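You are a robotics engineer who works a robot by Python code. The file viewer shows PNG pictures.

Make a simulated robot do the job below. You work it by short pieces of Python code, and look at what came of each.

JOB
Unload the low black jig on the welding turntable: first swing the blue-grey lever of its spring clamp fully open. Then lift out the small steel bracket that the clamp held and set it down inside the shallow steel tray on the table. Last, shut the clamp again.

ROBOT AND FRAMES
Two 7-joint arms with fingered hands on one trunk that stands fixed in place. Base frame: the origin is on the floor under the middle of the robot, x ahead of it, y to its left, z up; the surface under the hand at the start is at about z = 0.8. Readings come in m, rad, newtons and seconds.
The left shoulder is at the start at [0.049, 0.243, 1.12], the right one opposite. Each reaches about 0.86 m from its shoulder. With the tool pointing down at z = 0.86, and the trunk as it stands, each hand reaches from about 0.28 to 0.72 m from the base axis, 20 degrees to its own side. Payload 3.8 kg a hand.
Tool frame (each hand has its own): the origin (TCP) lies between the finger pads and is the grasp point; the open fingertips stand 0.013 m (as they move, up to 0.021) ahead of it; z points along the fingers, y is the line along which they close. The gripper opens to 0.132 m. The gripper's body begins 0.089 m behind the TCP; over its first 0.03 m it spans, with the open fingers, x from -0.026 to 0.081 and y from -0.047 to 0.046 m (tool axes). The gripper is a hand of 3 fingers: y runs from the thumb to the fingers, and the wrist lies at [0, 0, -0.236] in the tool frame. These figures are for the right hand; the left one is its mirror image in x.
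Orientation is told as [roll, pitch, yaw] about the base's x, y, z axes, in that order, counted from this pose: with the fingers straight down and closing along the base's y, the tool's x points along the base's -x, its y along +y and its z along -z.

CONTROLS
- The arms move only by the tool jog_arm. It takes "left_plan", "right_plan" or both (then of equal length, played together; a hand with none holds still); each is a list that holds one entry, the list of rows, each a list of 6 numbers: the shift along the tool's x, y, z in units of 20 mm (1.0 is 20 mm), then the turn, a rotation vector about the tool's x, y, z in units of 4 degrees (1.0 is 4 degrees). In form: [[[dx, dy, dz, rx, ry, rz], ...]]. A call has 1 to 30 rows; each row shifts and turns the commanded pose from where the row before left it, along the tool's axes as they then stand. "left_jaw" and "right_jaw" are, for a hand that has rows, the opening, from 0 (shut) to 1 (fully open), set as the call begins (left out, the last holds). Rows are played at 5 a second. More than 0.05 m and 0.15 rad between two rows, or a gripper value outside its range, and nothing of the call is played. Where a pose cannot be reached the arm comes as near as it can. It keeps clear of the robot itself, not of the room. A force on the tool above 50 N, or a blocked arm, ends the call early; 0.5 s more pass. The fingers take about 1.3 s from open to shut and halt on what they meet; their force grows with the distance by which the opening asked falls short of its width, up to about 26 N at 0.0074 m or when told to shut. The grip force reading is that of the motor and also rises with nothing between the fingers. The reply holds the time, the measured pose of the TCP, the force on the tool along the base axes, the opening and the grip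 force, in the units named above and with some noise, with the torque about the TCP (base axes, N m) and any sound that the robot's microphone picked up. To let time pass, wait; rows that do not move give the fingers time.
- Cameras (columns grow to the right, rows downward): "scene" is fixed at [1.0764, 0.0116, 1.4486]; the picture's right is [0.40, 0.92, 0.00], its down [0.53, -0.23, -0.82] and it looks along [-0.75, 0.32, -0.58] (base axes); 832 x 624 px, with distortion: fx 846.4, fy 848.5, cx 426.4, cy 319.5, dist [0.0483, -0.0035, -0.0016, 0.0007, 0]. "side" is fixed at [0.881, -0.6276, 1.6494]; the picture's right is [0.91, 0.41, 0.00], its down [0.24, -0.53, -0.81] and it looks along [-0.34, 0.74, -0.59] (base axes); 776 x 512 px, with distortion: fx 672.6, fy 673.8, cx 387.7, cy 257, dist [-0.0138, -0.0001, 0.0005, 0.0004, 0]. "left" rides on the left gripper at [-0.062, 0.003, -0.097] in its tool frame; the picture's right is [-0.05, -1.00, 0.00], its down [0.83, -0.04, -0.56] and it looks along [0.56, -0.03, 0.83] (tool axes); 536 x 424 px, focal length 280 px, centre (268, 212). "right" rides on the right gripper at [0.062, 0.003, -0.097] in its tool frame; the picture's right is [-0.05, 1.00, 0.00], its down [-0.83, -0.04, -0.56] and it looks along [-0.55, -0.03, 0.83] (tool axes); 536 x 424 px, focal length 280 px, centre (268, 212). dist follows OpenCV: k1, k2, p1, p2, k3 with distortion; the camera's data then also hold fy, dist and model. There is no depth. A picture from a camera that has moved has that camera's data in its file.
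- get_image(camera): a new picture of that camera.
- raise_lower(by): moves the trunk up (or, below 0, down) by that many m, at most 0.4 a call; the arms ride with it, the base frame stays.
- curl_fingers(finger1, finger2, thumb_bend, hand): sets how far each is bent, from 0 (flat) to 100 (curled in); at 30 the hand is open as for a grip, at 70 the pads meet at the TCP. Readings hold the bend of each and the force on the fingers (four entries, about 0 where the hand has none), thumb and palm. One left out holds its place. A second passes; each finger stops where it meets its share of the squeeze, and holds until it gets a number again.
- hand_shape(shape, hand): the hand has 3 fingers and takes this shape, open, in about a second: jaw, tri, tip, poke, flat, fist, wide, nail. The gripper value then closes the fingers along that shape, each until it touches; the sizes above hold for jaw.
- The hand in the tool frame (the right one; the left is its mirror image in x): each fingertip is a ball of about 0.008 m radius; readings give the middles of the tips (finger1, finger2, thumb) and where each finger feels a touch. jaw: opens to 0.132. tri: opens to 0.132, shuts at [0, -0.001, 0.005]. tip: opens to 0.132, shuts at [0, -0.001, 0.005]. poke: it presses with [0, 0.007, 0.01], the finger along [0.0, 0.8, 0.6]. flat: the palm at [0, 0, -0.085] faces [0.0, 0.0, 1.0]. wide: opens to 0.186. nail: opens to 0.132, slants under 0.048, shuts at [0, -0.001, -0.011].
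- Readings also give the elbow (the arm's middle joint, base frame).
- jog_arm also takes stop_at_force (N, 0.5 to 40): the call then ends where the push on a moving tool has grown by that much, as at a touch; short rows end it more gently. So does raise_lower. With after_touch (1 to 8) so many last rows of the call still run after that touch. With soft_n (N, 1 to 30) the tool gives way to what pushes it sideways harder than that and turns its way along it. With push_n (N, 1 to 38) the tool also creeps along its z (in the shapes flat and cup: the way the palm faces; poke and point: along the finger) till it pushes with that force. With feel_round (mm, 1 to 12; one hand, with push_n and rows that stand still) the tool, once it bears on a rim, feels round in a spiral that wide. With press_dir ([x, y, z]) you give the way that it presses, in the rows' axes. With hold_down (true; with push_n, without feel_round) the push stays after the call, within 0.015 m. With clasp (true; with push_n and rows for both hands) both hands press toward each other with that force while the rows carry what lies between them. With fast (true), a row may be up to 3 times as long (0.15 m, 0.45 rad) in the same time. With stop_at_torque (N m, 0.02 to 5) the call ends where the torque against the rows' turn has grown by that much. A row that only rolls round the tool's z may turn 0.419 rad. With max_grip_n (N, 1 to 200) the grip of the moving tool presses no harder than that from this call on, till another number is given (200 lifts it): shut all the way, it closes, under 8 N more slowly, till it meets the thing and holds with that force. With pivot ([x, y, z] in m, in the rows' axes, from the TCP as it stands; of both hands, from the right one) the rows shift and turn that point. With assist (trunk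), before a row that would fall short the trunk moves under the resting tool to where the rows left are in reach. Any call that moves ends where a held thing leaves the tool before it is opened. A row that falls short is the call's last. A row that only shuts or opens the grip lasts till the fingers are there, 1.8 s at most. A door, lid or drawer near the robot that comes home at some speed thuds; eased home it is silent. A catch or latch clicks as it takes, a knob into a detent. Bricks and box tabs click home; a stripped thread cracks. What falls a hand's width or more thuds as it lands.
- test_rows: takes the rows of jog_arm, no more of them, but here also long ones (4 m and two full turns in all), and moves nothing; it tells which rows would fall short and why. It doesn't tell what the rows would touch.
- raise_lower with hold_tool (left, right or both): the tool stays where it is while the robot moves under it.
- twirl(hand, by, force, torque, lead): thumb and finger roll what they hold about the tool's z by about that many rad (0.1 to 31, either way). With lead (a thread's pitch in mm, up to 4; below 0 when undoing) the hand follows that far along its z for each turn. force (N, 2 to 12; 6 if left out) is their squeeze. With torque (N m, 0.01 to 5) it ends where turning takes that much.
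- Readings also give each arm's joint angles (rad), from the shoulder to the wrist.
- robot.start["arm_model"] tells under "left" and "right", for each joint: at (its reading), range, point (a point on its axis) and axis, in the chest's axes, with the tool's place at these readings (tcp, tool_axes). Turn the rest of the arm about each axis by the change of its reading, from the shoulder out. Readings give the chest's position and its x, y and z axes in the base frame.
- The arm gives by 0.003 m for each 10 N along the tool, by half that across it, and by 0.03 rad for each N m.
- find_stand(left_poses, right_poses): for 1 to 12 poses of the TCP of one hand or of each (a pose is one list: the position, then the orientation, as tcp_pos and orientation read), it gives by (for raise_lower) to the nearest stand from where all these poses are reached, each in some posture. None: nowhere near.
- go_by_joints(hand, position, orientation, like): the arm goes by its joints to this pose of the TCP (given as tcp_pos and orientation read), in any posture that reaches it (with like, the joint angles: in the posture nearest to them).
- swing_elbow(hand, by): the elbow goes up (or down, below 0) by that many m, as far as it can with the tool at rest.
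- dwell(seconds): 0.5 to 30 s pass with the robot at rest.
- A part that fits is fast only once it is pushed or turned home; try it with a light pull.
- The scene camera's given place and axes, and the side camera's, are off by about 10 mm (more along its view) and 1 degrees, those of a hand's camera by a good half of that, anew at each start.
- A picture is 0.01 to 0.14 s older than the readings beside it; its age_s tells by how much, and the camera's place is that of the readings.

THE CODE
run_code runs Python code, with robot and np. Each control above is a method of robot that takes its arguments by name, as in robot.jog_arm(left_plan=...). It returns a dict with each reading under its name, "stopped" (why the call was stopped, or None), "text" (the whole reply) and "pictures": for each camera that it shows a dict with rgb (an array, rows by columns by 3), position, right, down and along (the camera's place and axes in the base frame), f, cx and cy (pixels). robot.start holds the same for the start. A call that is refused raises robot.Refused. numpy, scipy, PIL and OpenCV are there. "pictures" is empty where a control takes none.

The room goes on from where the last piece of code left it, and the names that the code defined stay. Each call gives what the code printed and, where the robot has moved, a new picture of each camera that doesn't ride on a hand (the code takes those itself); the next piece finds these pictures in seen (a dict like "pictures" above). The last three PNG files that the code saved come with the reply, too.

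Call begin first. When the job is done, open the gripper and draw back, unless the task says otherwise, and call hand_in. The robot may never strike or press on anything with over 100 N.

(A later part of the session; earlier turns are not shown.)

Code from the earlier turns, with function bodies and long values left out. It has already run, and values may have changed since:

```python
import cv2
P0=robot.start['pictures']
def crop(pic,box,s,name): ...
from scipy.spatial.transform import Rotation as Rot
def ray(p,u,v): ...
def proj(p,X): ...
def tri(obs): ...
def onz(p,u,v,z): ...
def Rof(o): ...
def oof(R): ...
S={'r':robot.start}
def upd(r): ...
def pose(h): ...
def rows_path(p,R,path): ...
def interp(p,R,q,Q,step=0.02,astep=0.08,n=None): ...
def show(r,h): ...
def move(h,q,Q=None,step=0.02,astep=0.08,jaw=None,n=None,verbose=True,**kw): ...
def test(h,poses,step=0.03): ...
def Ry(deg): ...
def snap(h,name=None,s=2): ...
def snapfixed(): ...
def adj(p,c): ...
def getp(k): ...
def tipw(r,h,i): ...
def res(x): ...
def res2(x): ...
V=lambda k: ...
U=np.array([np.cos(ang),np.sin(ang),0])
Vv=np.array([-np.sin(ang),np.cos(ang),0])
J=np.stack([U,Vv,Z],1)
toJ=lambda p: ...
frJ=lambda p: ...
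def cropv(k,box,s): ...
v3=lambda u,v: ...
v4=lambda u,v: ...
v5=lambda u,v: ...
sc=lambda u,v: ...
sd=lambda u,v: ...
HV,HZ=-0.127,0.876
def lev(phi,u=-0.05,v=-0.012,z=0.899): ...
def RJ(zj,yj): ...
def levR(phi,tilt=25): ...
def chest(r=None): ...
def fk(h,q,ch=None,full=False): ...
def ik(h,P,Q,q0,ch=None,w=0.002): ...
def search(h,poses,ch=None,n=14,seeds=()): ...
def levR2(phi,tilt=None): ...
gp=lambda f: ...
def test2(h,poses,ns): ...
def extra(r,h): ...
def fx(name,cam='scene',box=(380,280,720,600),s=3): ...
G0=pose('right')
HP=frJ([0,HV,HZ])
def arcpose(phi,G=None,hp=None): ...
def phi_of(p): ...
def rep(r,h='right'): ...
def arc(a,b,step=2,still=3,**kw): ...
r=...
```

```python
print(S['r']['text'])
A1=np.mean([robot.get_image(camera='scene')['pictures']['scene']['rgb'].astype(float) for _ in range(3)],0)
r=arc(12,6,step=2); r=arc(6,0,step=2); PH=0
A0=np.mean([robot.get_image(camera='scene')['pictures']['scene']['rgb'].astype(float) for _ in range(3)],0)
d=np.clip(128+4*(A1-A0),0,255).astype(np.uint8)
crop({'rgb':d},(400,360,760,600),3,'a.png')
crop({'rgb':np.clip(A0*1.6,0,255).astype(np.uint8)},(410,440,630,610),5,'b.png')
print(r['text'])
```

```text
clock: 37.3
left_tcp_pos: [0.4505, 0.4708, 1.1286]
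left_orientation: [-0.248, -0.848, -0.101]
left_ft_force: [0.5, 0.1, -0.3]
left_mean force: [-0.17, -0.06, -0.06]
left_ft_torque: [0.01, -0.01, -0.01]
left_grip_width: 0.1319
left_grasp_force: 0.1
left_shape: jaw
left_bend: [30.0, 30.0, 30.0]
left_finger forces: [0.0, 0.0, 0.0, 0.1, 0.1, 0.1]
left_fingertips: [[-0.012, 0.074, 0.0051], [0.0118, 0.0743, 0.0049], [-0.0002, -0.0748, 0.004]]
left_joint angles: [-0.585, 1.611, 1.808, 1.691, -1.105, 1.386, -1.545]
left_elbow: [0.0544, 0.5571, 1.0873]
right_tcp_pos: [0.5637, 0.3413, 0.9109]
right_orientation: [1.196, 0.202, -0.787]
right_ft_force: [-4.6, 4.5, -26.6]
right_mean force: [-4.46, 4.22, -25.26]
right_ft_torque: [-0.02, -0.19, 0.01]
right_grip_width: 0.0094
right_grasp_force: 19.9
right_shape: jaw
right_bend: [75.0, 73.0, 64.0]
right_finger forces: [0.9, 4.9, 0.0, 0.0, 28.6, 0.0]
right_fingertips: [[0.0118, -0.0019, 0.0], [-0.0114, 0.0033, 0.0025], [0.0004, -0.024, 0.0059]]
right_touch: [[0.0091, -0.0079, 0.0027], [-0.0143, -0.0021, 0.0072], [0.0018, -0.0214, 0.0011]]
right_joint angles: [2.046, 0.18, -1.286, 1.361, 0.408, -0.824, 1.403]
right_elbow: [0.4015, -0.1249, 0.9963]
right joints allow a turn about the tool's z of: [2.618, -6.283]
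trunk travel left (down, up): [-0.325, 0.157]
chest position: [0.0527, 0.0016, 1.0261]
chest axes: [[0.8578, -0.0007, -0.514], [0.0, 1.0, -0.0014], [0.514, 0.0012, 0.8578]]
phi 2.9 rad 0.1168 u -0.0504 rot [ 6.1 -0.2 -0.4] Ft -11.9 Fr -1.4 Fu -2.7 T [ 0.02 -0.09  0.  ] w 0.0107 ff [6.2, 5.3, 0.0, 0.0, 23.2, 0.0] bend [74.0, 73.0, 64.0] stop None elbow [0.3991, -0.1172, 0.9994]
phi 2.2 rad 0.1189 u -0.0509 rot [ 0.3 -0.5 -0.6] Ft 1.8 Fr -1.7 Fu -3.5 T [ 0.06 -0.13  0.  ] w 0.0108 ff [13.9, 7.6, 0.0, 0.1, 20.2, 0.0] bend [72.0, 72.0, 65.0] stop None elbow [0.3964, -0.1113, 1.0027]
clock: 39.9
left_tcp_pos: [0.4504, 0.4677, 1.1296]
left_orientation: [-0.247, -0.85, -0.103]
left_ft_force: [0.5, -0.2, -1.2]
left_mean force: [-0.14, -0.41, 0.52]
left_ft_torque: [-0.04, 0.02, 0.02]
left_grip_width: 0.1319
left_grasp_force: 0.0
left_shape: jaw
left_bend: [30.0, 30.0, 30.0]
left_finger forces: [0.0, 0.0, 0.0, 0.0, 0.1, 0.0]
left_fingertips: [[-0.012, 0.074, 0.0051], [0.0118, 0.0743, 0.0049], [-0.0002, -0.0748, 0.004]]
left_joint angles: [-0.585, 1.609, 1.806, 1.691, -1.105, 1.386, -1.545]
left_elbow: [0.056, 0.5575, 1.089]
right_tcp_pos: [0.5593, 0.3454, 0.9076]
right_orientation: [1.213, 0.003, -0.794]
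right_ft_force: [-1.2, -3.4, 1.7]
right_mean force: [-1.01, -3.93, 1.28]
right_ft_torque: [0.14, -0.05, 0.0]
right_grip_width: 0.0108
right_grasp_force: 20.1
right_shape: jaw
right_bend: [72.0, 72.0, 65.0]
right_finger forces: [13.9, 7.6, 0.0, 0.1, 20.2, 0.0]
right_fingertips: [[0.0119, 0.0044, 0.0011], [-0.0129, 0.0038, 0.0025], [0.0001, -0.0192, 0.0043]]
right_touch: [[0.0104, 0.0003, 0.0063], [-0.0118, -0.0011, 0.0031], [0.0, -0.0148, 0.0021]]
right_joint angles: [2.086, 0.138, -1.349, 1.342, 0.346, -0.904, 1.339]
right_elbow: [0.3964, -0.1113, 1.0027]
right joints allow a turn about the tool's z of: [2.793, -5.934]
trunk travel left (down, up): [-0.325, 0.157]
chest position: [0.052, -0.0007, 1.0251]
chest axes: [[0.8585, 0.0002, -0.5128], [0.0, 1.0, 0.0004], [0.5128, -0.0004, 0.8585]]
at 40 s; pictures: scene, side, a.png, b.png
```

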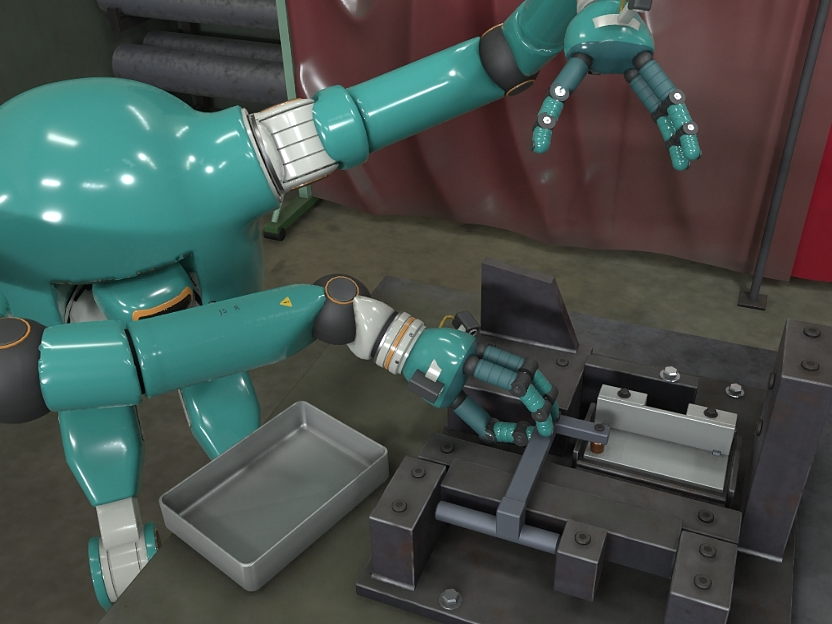

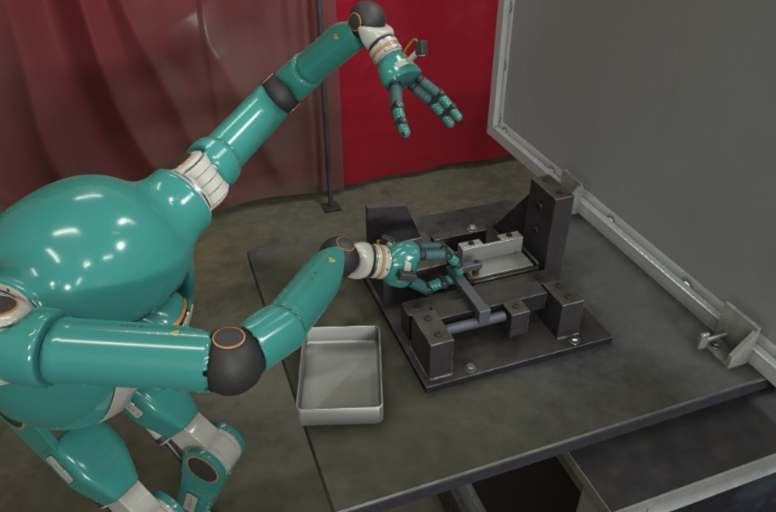

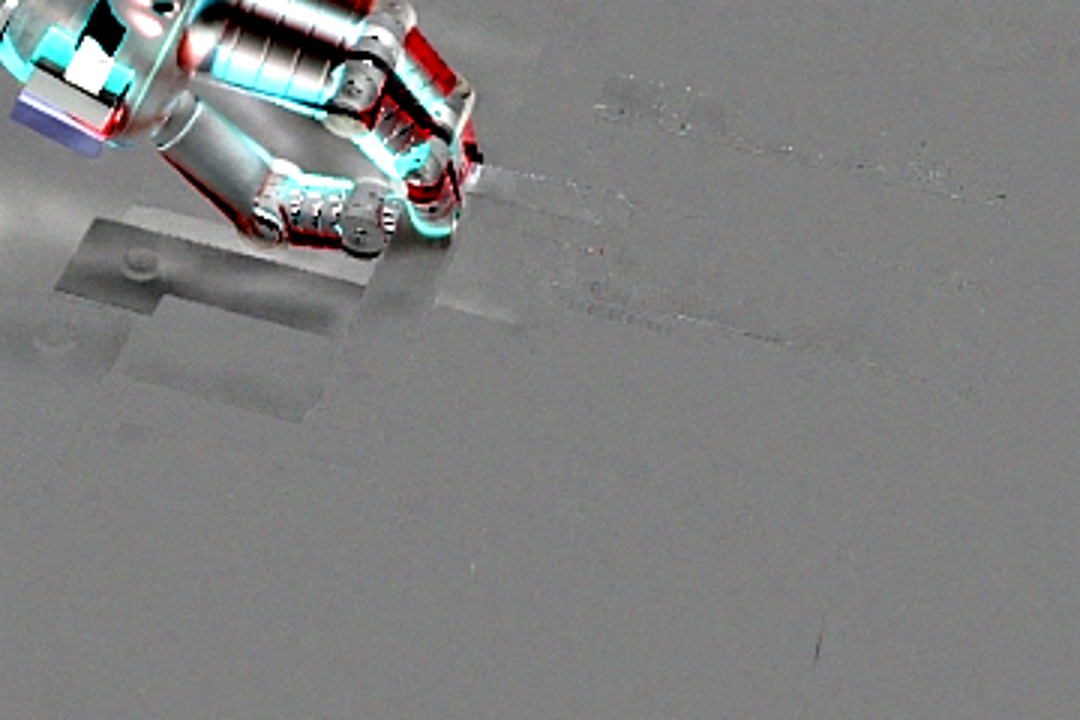

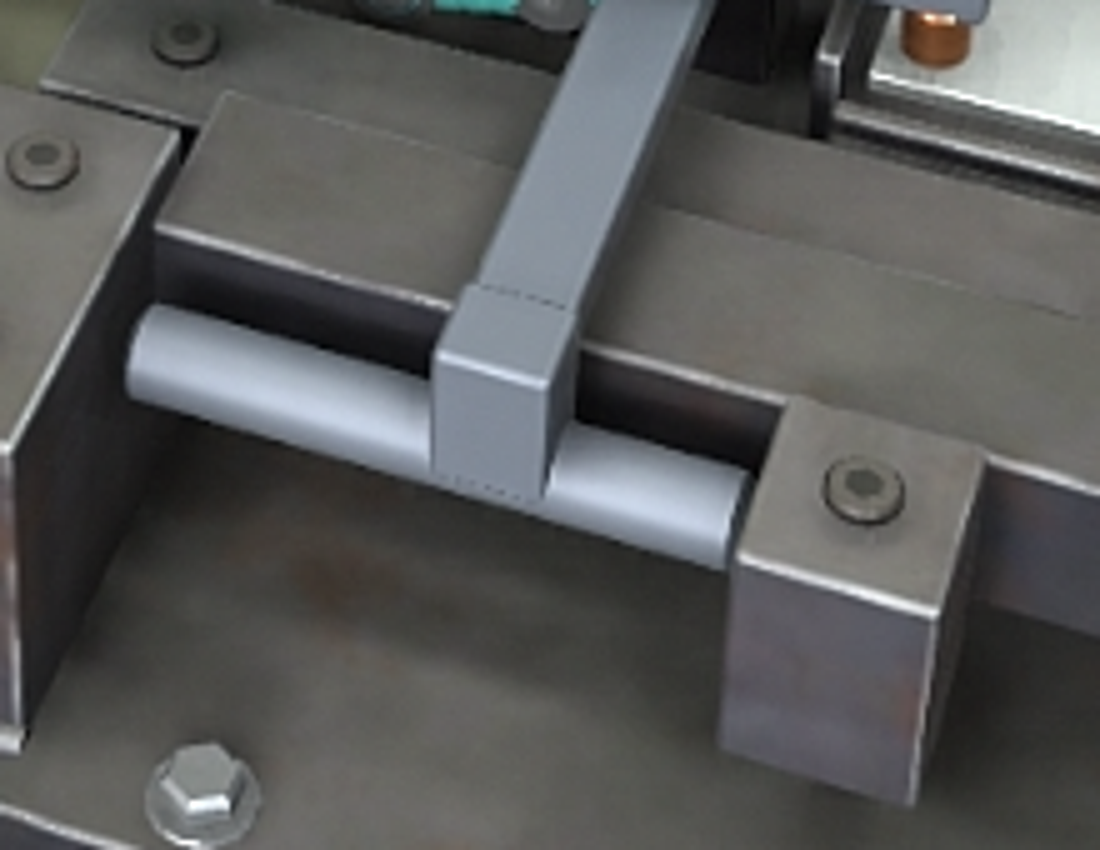

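```python
TILT=18
r=upd(robot.jog_arm(right_plan=[[[0]*6]*4],right_jaw=0.25)); show(r,'right')
for _ in range(2):
    r=move('right',frJ([-0.049,-0.007,0.902]),levR2(0),step=0.004,stop_at_force=4); extra(r,'right')
r=upd(robot.jog_arm(right_plan=[[[0]*6]*8],right_jaw=0.0,max_grip_n=200)); G0=pose('right'); rep(r)
print([toJ(tipw(r,'right',i)).round(4) for i in range(3)])
def padpix():
    a=robot.get_image(camera='scene')['pictures']['scene']['rgb']
    g=cv2.cvtColor(a,cv2.COLOR_RGB2GRAY).astype(np.float32)
    T=cv2.cvtColor(P0['scene']['rgb'],cv2.COLOR_RGB2GRAY).astype(np.float32)[420:436,586:611]
    m=cv2.matchTemplate(cv2.resize(g[380:445,575:625],None,fx=4,fy=4,interpolation=cv2.INTER_CUBIC),cv2.resize(T,None,fx=4,fy=4,interpolation=cv2.INTER_CUBIC),cv2.TM_CCOEFF_NORMED)
    _,mx,_,l=cv2.minMaxLoc(m); return l[0]/4+575-586,l[1]/4+380-420,round(mx,2)
def shift(h,d,n=1,still=3,**kw):
    p,R=pose(h); row=[*(R.T@np.array(d,float)/n/0.02),0,0,0]
    return upd(robot.jog_arm(**{h+'_plan':[[[float(x) for x in row]]*n+[[0]*6]*still]},**kw))
print(padpix())
for i in range(9):
    r=shift('right',np.array([0,0,0.004])-Vv*0.0007,n=2); rep(r); pp=padpix(); print('   pad',pp,r['right_fingertips'][2])
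    if r['stopped'] or pp[1]<-1.5 or r['right_mean force'][2]<-35: break
snap('right','a.png'); fx('c.png');
```

```text
t 42.1 stop None right pos [0.5592, 0.3455, 0.9076] ori [1.217, 0.003, -0.794] F [0.1, -0.3, 0.8] T [-0.01, 0.04, -0.02] w 0.0313 g 0.0 ff [0.0, 0.0, 0.1, 0.0, 0.0, 0.0]
t 43.0 stop None right pos [0.5573, 0.3515, 0.8977] ori [1.242, 0.001, -0.781] F [-0.2, 0.0, 0.7] T [-0.03, -0.01, 0.0] w 0.0313 g 0.1 ff [0.0, 0.1, 0.0, 0.1, 0.1, 0.1]
  J [-0.048  -0.0066  0.8977] q [2.054, 0.117, -1.358, 1.326, 0.276, -0.883, 1.363] elbow [0.3892, -0.1063, 0.9908] chest [0.0522, -0.0003, 1.0251]
t 43.9 stop None right pos [0.5564, 0.3519, 0.9015] ori [1.262, -0.002, -0.786] F [-0.2, -0.3, 0.0] T [-0.01, 0.0, -0.01] w 0.0313 g 0.1 ff [0.0, 0.1, 0.0, 0.1, 0.1, 0.1]
  J [-0.0484 -0.0057  0.9015] q [2.049, 0.119, -1.351, 1.34, 0.246, -0.897, 1.375] elbow [0.3925, -0.1037, 0.9927] chest [0.0522, -0.0003, 1.0251]
phi 0.0 rad 0.1240 u -0.0479 rot [0. 0. 0.] Ft 0.3 Fr 0.2 Fu 0.6 T [ 0.01 -0.14  0.02] w 0.0073 ff [13.9, 11.0, 0.1, 0.0, 24.6, 0.0] bend [69.0, 69.0, 67.0] stop None elbow [0.3906, -0.1079, 0.9879]
[array([-0.0401,  0.0066,  0.9098]), array([-0.04  , -0.0175,  0.91  ]), array([-0.0482, -0.0053,  0.8857])]
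(0.0, 0.0, 0.98)
phi 0.2 rad 0.1239 u -0.0479 rot [0.2 0.3 0.1] Ft -4.7 Fr 1.5 Fu 3.7 T [ 0.04 -0.13  0.05] w 0.0072 ff [13.1, 9.9, 0.1, 0.0, 27.8, 0.0] bend [69.0, 69.0, 67.0] stop None elbow [0.3917, -0.1068, 0.9902]
   pad (0.0, 0.0, 0.98) [-0.0005, -0.0153, 0.0054]
phi 0.7 rad 0.1227 u -0.0496 rot [ 0.1  0.4 -0. ] Ft -10.2 Fr 1.1 Fu 4.1 T [ 0.05 -0.13  0.04] w 0.007 ff [11.2, 9.3, 0.1, 0.1, 30.3, 0.0] bend [69.0, 70.0, 67.0] stop None elbow [0.3942, -0.1059, 0.9924]
   pad (0.0, 0.0, 0.98) [0.0002, -0.0167, 0.0047]
phi 0.5 rad 0.1225 u -0.0479 rot [0.2 0.7 0.1] Ft -13.9 Fr 1.9 Fu 3.7 T [ 0.04 -0.16  0.02] w 0.0077 ff [9.2, 7.9, 0.1, 0.0, 30.6, 0.1] bend [70.0, 71.0, 66.0] stop None elbow [0.3936, -0.1088, 0.9928]
   pad (0.0, 0.0, 0.98) [0.0009, -0.017, 0.005]
phi 1.9 rad 0.1230 u -0.0488 rot [0.3 1.  0. ] Ft -17.2 Fr 0.2 Fu 2.9 T [ 0.06 -0.1  -0.02] w 0.0069 ff [8.5, 7.2, 0.1, 0.0, 32.2, 0.1] bend [71.0, 72.0, 66.0] stop None elbow [0.3948, -0.1084, 0.9949]
   pad (0.0, 0.0, 0.98) [0.0001, -0.0191, 0.0065]
phi 2.8 rad 0.1241 u -0.0497 rot [0.3 1.2 0. ] Ft -20.7 Fr -1.0 Fu 2.6 T [ 0.09 -0.08 -0.04] w 0.0064 ff [7.7, 6.5, 0.1, 0.0, 34.4, 0.1] bend [72.0, 72.0, 66.0] stop None elbow [0.3951, -0.1074, 0.9955]
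   pad (0.0, 0.0, 0.98) [-0.0009, -0.0198, 0.006]
phi 3.3 rad 0.1237 u -0.0489 rot [0.5 1.3 0.2] Ft -24.9 Fr -0.8 Fu 2.0 T [ 0.11 -0.05 -0.05] w 0.0071 ff [6.7, 5.3, 0.0, 0.0, 36.0, 0.0] bend [73.0, 73.0, 65.0] stop None elbow [0.3964, -0.1101, 0.9967]
   pad (0.0, 0.0, 0.98) [0.0002, -0.0214, 0.0058]
phi 4.3 rad 0.1243 u -0.0489 rot [0.5 1.4 0.1] Ft -28.9 Fr -1.3 Fu 4.3 T [ 0.14 -0.18 -0.03] w 0.0074 ff [6.0, 4.8, 0.1, 0.1, 38.2, 0.0] bend [74.0, 74.0, 64.0] stop None elbow [0.3933, -0.1072, 0.9991]
   pad (0.0, 0.0, 0.98) [-0.0003, -0.0244, 0.0071]
phi 5.0 rad 0.1253 u -0.0474 rot [0.6 1.3 0.1] Ft -33.4 Fr -2.2 Fu 3.3 T [ 0.18 -0.28 -0.03] w 0.0079 ff [5.0, 3.4, 0.0, 0.1, 40.8, 0.1] bend [75.0, 75.0, 64.0] stop None elbow [0.3973, -0.1074, 1.0023]
   pad (0.0, 0.0, 0.98) [0.0, -0.025, 0.0071]
phi 5.4 rad 0.1253 u -0.0485 rot [0.7 1.4 0.1] Ft -38.4 Fr -3.7 Fu 2.6 T [ 0.18 -0.38 -0.09] w 0.0085 ff [3.9, 2.5, 0.1, 0.1, 44.0, 0.0] bend [75.0, 76.0, 63.0] stop None elbow [0.3944, -0.1099, 1.001]
   pad (0.0, 0.0, 0.99) [0.0002, -0.0268, 0.0073]
view 12 [0.4492 0.3282 0.9485] [ 0.94  0.16 -0.3 ]
at 56 s; pictures: scene, side, a.png, c.png
```

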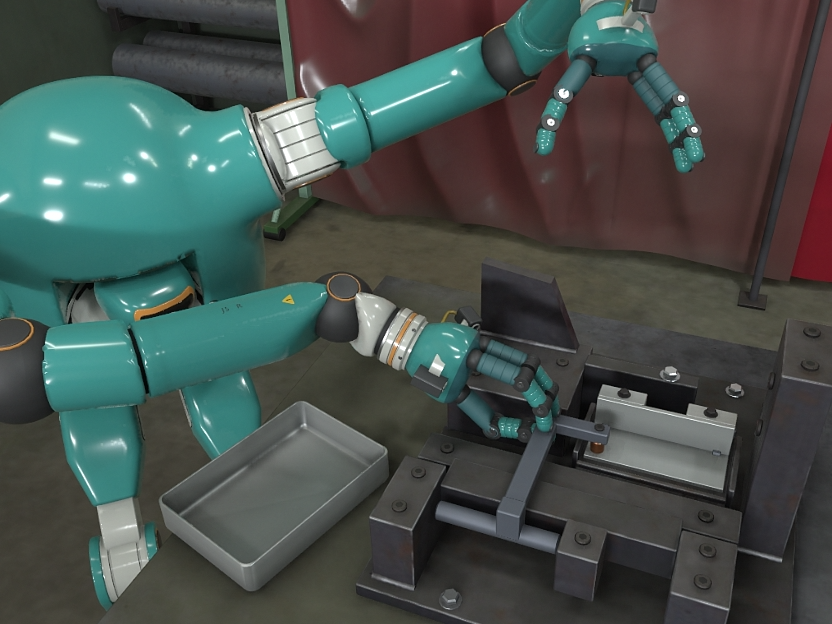

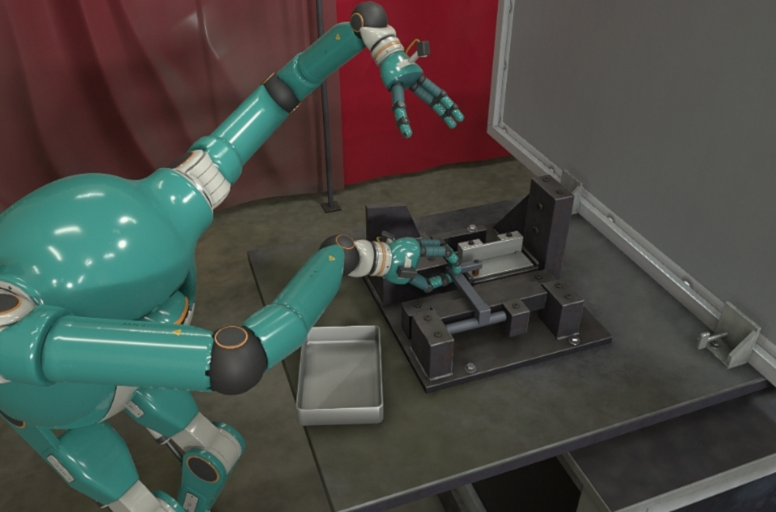

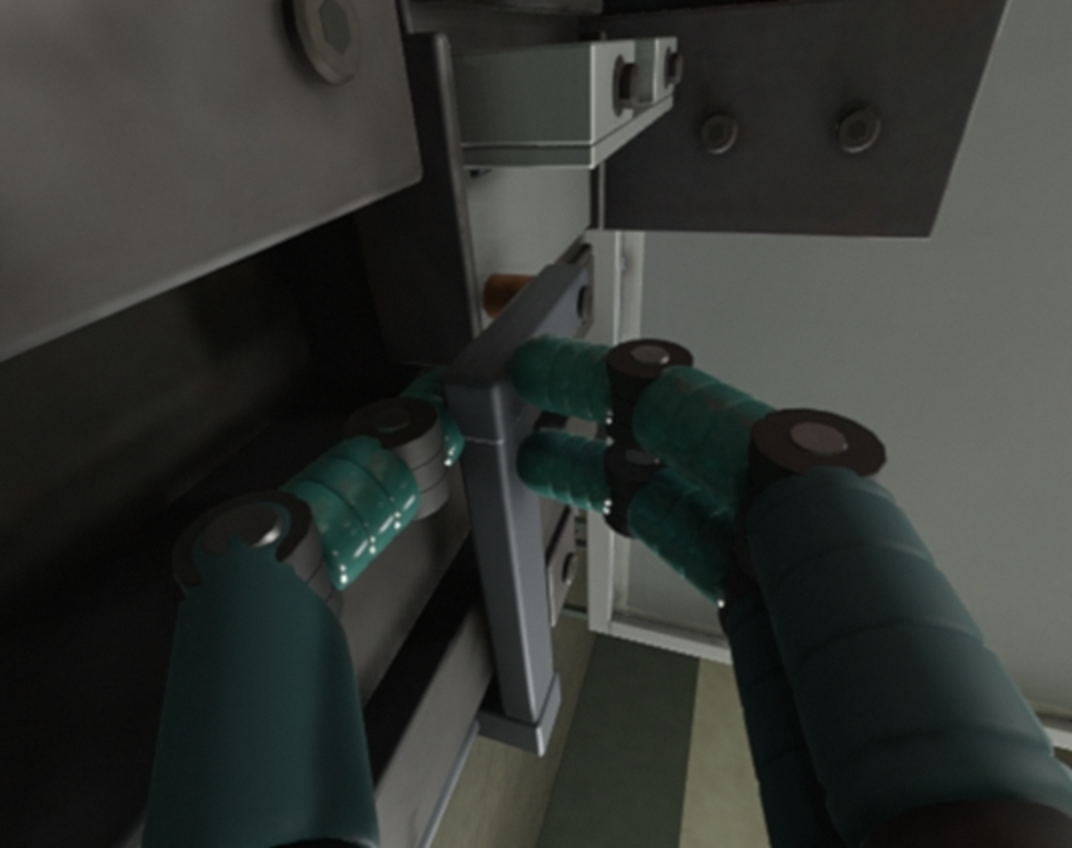

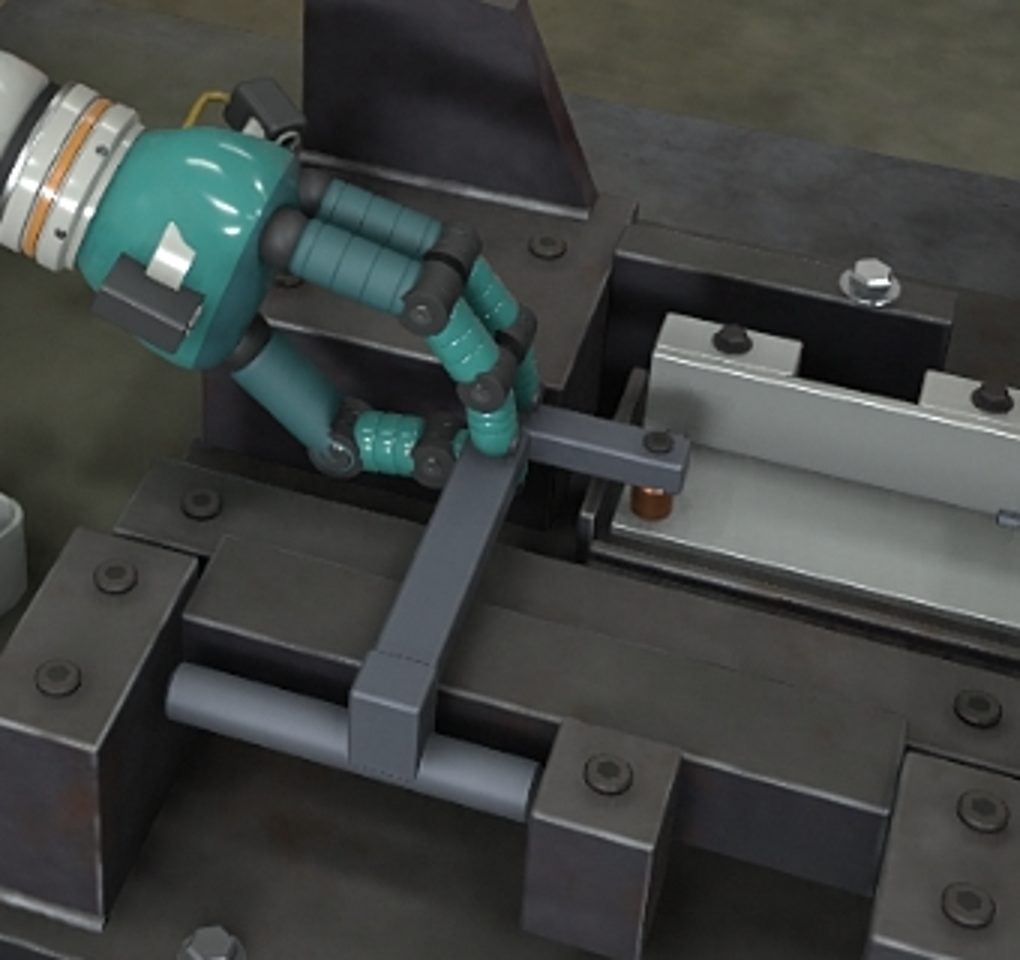

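```python
def avg(cam='scene',n=6): return np.mean([robot.get_image(camera=cam)['pictures'][cam]['rgb'].astype(float) for _ in range(n)],0)
A38=avg()
for i in range(12):
    Fz=S['r']['right_mean force'][2]
    if Fz>-2.5: break
    r=shift('right',np.array([0,0,-min(0.008,-Fz*0.0005)]),n=2); rep(r)
A0=avg()
crop({'rgb':np.clip(128+6*(A38-A0),0,255).astype(np.uint8)},(400,340,800,624),3,'a.png')
crop({'rgb':np.clip(128+6*(P0['scene']['rgb']-A0),0,255).astype(np.uint8)},(400,340,800,624),3,'b.png')
```

```text
phi 5.3 rad 0.1250 u -0.0484 rot [0.6 1.  0.1] Ft -27.4 Fr -0.5 Fu 2.6 T [ 0.15 -0.26 -0.03] w 0.0085 ff [6.0, 4.4, 0.1, 0.0, 36.4, 0.1] bend [75.0, 76.0, 63.0] stop None elbow [0.3958, -0.1076, 1.0033]
phi 4.4 rad 0.1255 u -0.0501 rot [0.5 0.6 0.2] Ft -16.5 Fr 2.6 Fu 2.9 T [ 0.13 -0.24 -0.05] w 0.0079 ff [10.0, 8.2, 0.0, 0.0, 33.1, 0.0] bend [74.0, 75.0, 64.0] stop None elbow [0.3926, -0.1111, 0.9967]
phi 4.2 rad 0.1235 u -0.0497 rot [0.3 0.1 0.2] Ft -7.8 Fr 5.1 Fu 1.0 T [ 0.13 -0.18 -0.05] w 0.0083 ff [13.1, 12.1, 0.1, 0.0, 30.8, 0.1] bend [74.0, 74.0, 65.0] stop None elbow [0.3949, -0.1098, 0.9953]
phi 3.9 rad 0.1233 u -0.0498 rot [ 0.2 -0.1  0.2] Ft -2.4 Fr 4.8 Fu -0.6 T [ 0.11 -0.23 -0.04] w 0.0087 ff [15.2, 13.7, 0.0, 0.0, 29.5, 0.0] bend [73.0, 74.0, 65.0] stop None elbow [0.3953, -0.109, 0.9945]
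at 61 s; pictures: scene, side, a.png, b.png
```

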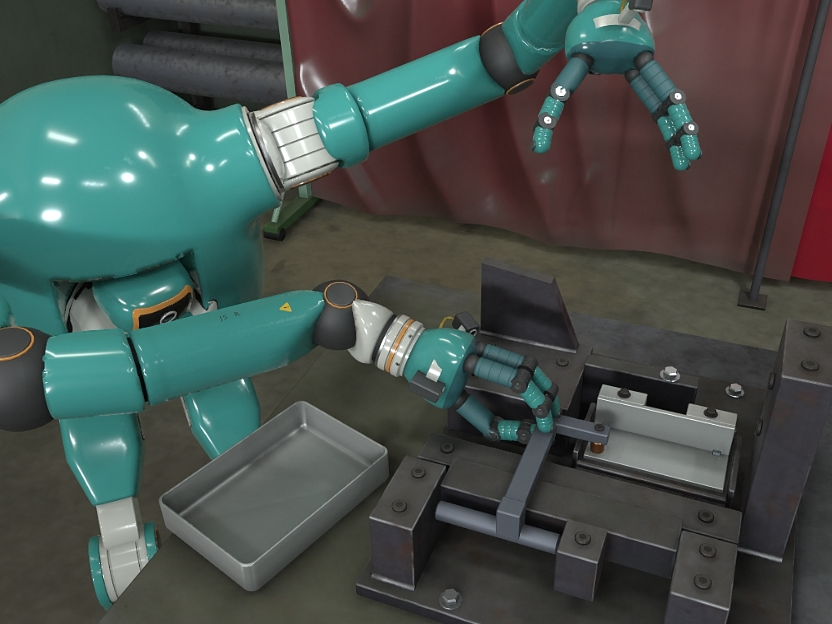

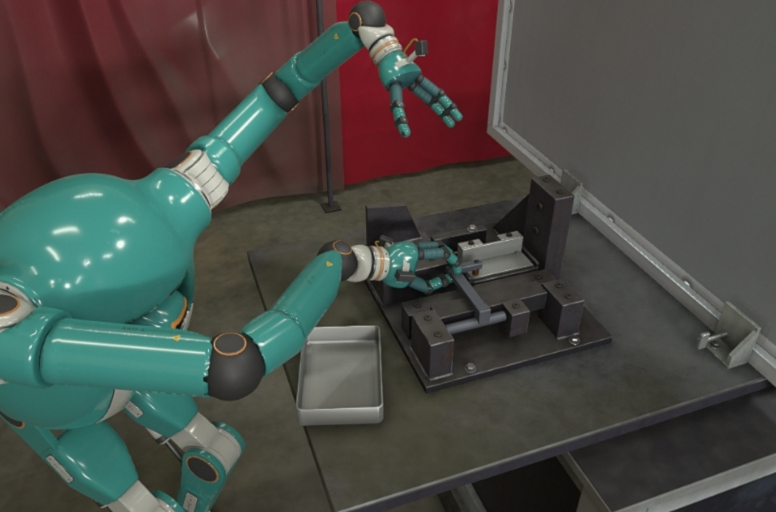

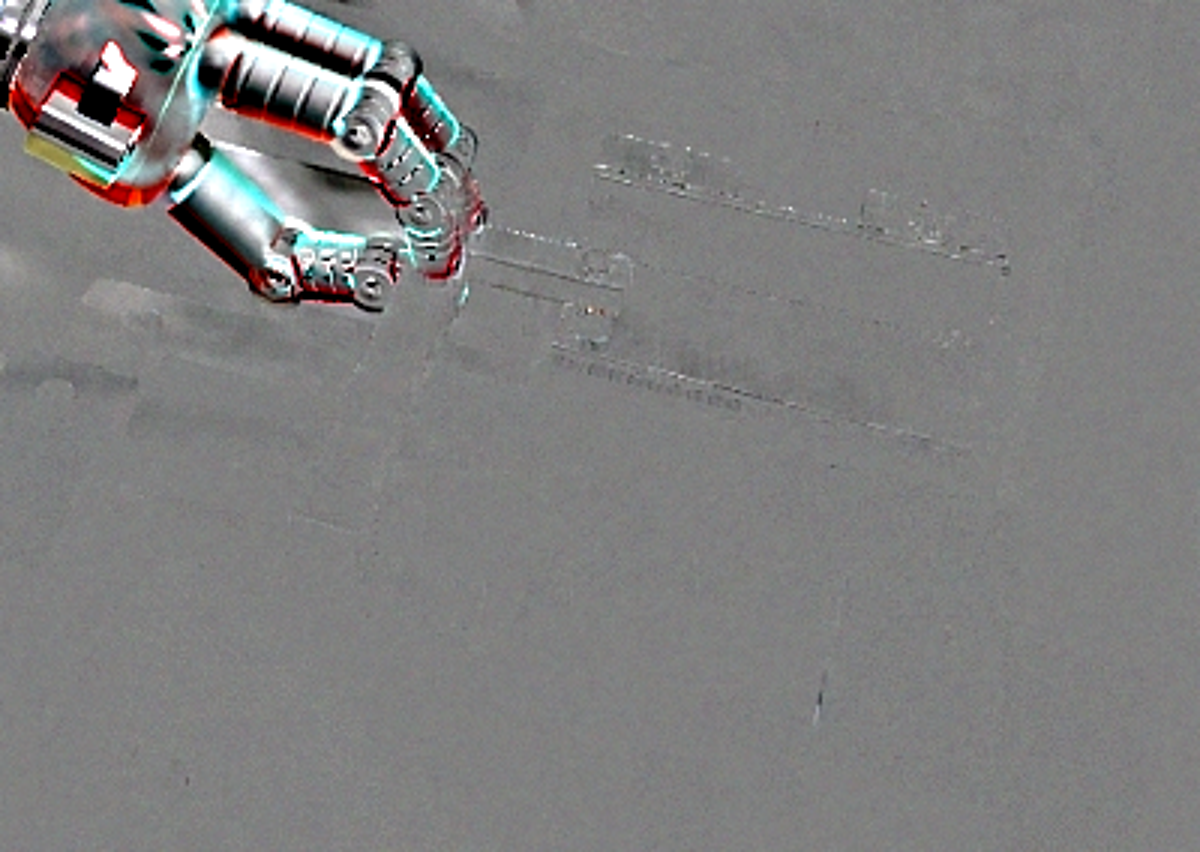

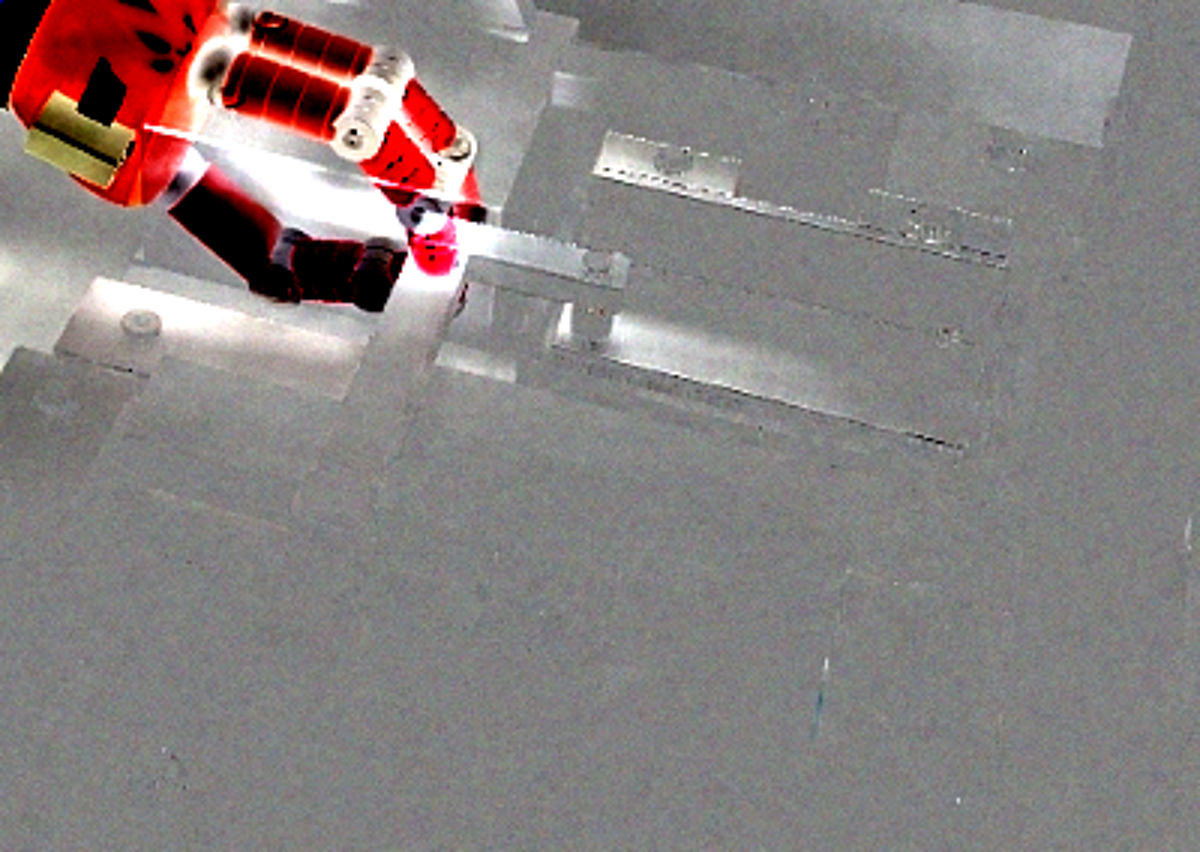

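```python
def subshift(A,B,box):
    x0,y0,x1,y1=box
    a=cv2.GaussianBlur(A.mean(2),(0,0),0.8); b=cv2.GaussianBlur(B.mean(2),(0,0),0.8)
    gy,gx=np.gradient((a+b)/2); s=np.s_[y0:y1,x0:x1]
    M=np.stack([-gy[s].ravel(),np.ones(gy[s].size),b[s].ravel()-b[s].mean()],1)
    return np.linalg.lstsq(M,(a-b)[s].ravel(),rcond=None)[0][0].round(4)
B={'crossarm':(566,413,592,441),'padscrew':(592,420,608,434),'br_front_near':(590,453,620,465),'br_front_mid':(640,465,670,478),'br_front_far':(690,478,720,491),'web_near':(600,392,640,410),'web_far':(690,412,730,432),'heel':(497,505,520,520)}
for k,b in B.items(): print(k,subshift(A1,A0,b),subshift(A38,A0,b),subshift(P0['scene']['rgb'].astype(float),A0,b))
```

```text
crossarm -0.0884 -0.108 -0.2992
padscrew -0.0493 -0.0526 -0.0136
br_front_near 0.0141 0.0288 -0.0558
br_front_mid -0.0149 -0.0121 -0.1154
br_front_far -0.0184 -0.0016 -0.0628
web_near -0.0121 -0.0149 -0.2623
web_far -0.022 -0.0251 -0.0647
heel 0.0247 0.0379 -0.0029
at 61 s; pictures: none, as the robot has not moved
```

```python
r=upd(robot.jog_arm(right_plan=[[[0]*6]*4],right_jaw=0.28)); show(r,'right')
for _ in range(2):
    r=move('right',frJ([-0.049,-0.005,0.902]),levR2(0),step=0.004,stop_at_force=4); extra(r,'right')
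r=upd(robot.jog_arm(right_plan=[[[0]*6]*8],right_jaw=0.0,max_grip_n=200)); G0=pose('right'); rep(r)
print([toJ(tipw(r,'right',i)).round(4) for i in range(3)])
def hp_(A): 
    g=A.mean(2); return cv2.GaussianBlur(g,(0,0),0.7)-cv2.GaussianBlur(g,(0,0),2.5)
def subshift(A,B,box):
    x0,y0,x1,y1=box; a,b=hp_(A),hp_(B)
    gy,gx=np.gradient((a+b)/2); s=np.s_[y0:y1,x0:x1]
    M=np.stack([-gy[s].ravel(),((a+b)/2)[s].ravel()],1)
    return np.linalg.lstsq(M,(a-b)[s].ravel(),rcond=None)[0][0]
B={'crossarm':(572,414,608,444),'pad':(590,443,606,456),'br_front_near':(586,452,630,468),'web_near':(600,385,640,410),'web_far':(690,402,736,432),'ref':(680,505,720,528)}
Z0=avg(n=5); log=[]
for i in range(14):
    Fz=-S['r']['right_mean force'][2]
    dz=0.008 if Fz<26 else (0.004 if Fz<39 else 0.002)
    r=shift('right',np.array([0,0,dz])-Vv*dz*0.12,n=3); rep(r)
    Ai=avg(n=4); pp=padpix(); log.append((r['right_mean force'],Ai))
    print('     ',pp,{k:round(float(subshift(Ai,Z0,b)),3) for k,b in B.items()},toJ(tipw(r,'right',2)).round(4))
    if r['stopped'] or pp[1]<-1.0 or r['right_mean force'][2]<-44.5: break
snap('right','a.png'); fx('c.png');
```

```text
t 62.8 stop None right pos [0.5576, 0.3487, 0.9094] ori [1.267, 0.002, -0.782] F [0.1, 0.4, -0.2] T [0.01, 0.01, -0.01] w 0.0364 g 0.1 ff [0.0, 0.0, 0.1, 0.0, 0.0, 0.0]
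t 63.8 stop None right pos [0.5587, 0.3492, 0.9024] ori [1.25, -0.003, -0.791] F [-0.3, 1.0, 0.1] T [-0.03, 0.04, 0.02] w 0.0368 g 0.0 ff [0.0, 0.0, 0.0, 0.0, 0.0, 0.1]
  J [-0.0486 -0.0092  0.9024] q [2.04, 0.117, -1.34, 1.332, 0.257, -0.897, 1.353] elbow [0.394, -0.1068, 0.9907] chest [0.0509, -0.0007, 1.0287]
t 64.7 stop None right pos [0.5553, 0.3527, 0.9023] ori [1.259, 0.0, -0.789] F [0.0, -0.6, -0.3] T [0.02, -0.01, -0.04] w 0.0368 g 0.0 ff [0.0, 0.0, 0.1, 0.0, 0.1, 0.0]
  J [-0.0486 -0.0043  0.9023] q [2.035, 0.108, -1.337, 1.333, 0.241, -0.902, 1.361] elbow [0.3939, -0.1063, 0.9883] chest [0.0509, -0.0007, 1.0287]
phi 0.0 rad 0.1241 u -0.0484 rot [0. 0. 0.] Ft 0.5 Fr 0.2 Fu 1.2 T [ 0.01 -0.18 -0.02] w 0.011 ff [11.8, 11.8, 0.0, 0.1, 22.7, 0.1] bend [69.0, 70.0, 65.0] stop None elbow [0.3918, -0.1048, 0.9883]
[array([-0.0404,  0.006 ,  0.9105]), array([-0.0406, -0.0179,  0.9099]), array([-0.0504, -0.0054,  0.8869])]
phi 0.1 rad 0.1246 u -0.0491 rot [-0.1  0.5  0.1] Ft -9.7 Fr -1.0 Fu 2.5 T [ 0.04 -0.08 -0.05] w 0.011 ff [9.0, 8.9, 0.1, 0.0, 28.0, 0.1] bend [70.0, 70.0, 65.0] stop None elbow [0.3919, -0.1028, 0.9896]
      (0.0, 0.0, 0.98) {'crossarm': -0.012, 'pad': 0.018, 'br_front_near': 0.009, 'web_near': -0.004, 'web_far': 0.001, 'ref': -0.006} [-0.0502 -0.0049  0.8854]
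phi 3.6 rad 0.1260 u -0.0474 rot [0.1 0.6 0.1] Ft -23.7 Fr -4.6 Fu -0.4 T [ 0.   -0.03  0.  ] w 0.0112 ff [5.5, 5.3, 0.1, 0.1, 34.8, 0.0] bend [74.0, 74.0, 63.0] stop None elbow [0.391, -0.1079, 0.9959]
      (0.0, 0.0, 0.98) {'crossarm': -0.034, 'pad': -0.003, 'br_front_near': 0.013, 'web_near': -0.018, 'web_far': -0.008, 'ref': -0.014} [-0.0505 -0.0057  0.8861]
phi 4.8 rad 0.1268 u -0.0479 rot [0.2 0.7 0.2] Ft -31.7 Fr -5.6 Fu -1.5 T [ 0.06 -0.13 -0.04] w 0.0117 ff [3.4, 3.5, 0.1, 0.1, 38.9, 0.0] bend [75.0, 76.0, 62.0] stop None elbow [0.3913, -0.1052, 0.9948]
      (0.0, 0.0, 0.99) {'crossarm': -0.047, 'pad': -0.025, 'br_front_near': 0.011, 'web_near': -0.02, 'web_far': -0.009, 'ref': -0.0} [-0.0504 -0.0053  0.8866]
phi 5.8 rad 0.1278 u -0.0483 rot [0.3 0.8 0.1] Ft -36.4 Fr -6.5 Fu -2.1 T [ 0.13 -0.25 -0.04] w 0.0118 ff [2.4, 2.4, 0.0, 0.0, 41.8, 0.1] bend [76.0, 76.0, 61.0] stop None elbow [0.3929, -0.1069, 0.9939]
      (0.0, 0.0, 0.99) {'crossarm': -0.114, 'pad': -0.018, 'br_front_near': 0.014, 'web_near': -0.029, 'web_far': -0.012, 'ref': 0.005} [-0.0516 -0.0055  0.888 ]
phi 5.9 rad 0.1267 u -0.0480 rot [0.3 1.  0.1] Ft -40.6 Fr -7.8 Fu -2.7 T [ 0.13 -0.37 -0.04] w 0.0126 ff [1.6, 1.5, 0.0, 0.0, 44.1, 0.0] bend [77.0, 77.0, 61.0] stop None elbow [0.3942, -0.1072, 1.0014]
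      (0.0, 0.0, 0.99) {'crossarm': -0.161, 'pad': -0.061, 'br_front_near': -0.015, 'web_near': -0.081, 'web_far': -0.057, 'ref': -0.005} [-0.0516 -0.0063  0.8861]
phi 6.3 rad 0.1287 u -0.0478 rot [0.3 1.  0.1] Ft -42.9 Fr -8.3 Fu -2.5 T [ 0.19 -0.4  -0.01] w 0.0128 ff [1.2, 0.9, 0.1, 0.0, 45.5, 0.0] bend [77.0, 77.0, 60.0] stop None elbow [0.3957, -0.1066, 1.0038]
      (0.0, 0.0, 0.99) {'crossarm': -0.162, 'pad': -0.054, 'br_front_near': -0.017, 'web_near': -0.082, 'web_far': -0.059, 'ref': -0.007} [-0.0504 -0.0051  0.8861]
phi 6.7 rad 0.1285 u -0.0479 rot [0.5 1.1 0.1] Ft -44.7 Fr -8.4 Fu -3.7 T [ 0.15 -0.39 -0.06] w 0.0132 ff [0.8, 0.8, 0.0, 0.0, 46.6, 0.0] bend [77.0, 78.0, 60.0] stop None elbow [0.3957, -0.1066, 1.0038]
      (0.0, 0.0, 0.99) {'crossarm': -0.17, 'pad': -0.057, 'br_front_near': -0.02, 'web_near': -0.081, 'web_far': -0.059, 'ref': 0.003} [-0.0515 -0.006   0.8858]
view 13 [0.4473 0.332  0.952 ] [ 0.942  0.159 -0.294]
at 77 s; pictures: scene, side, a.png, c.png
```

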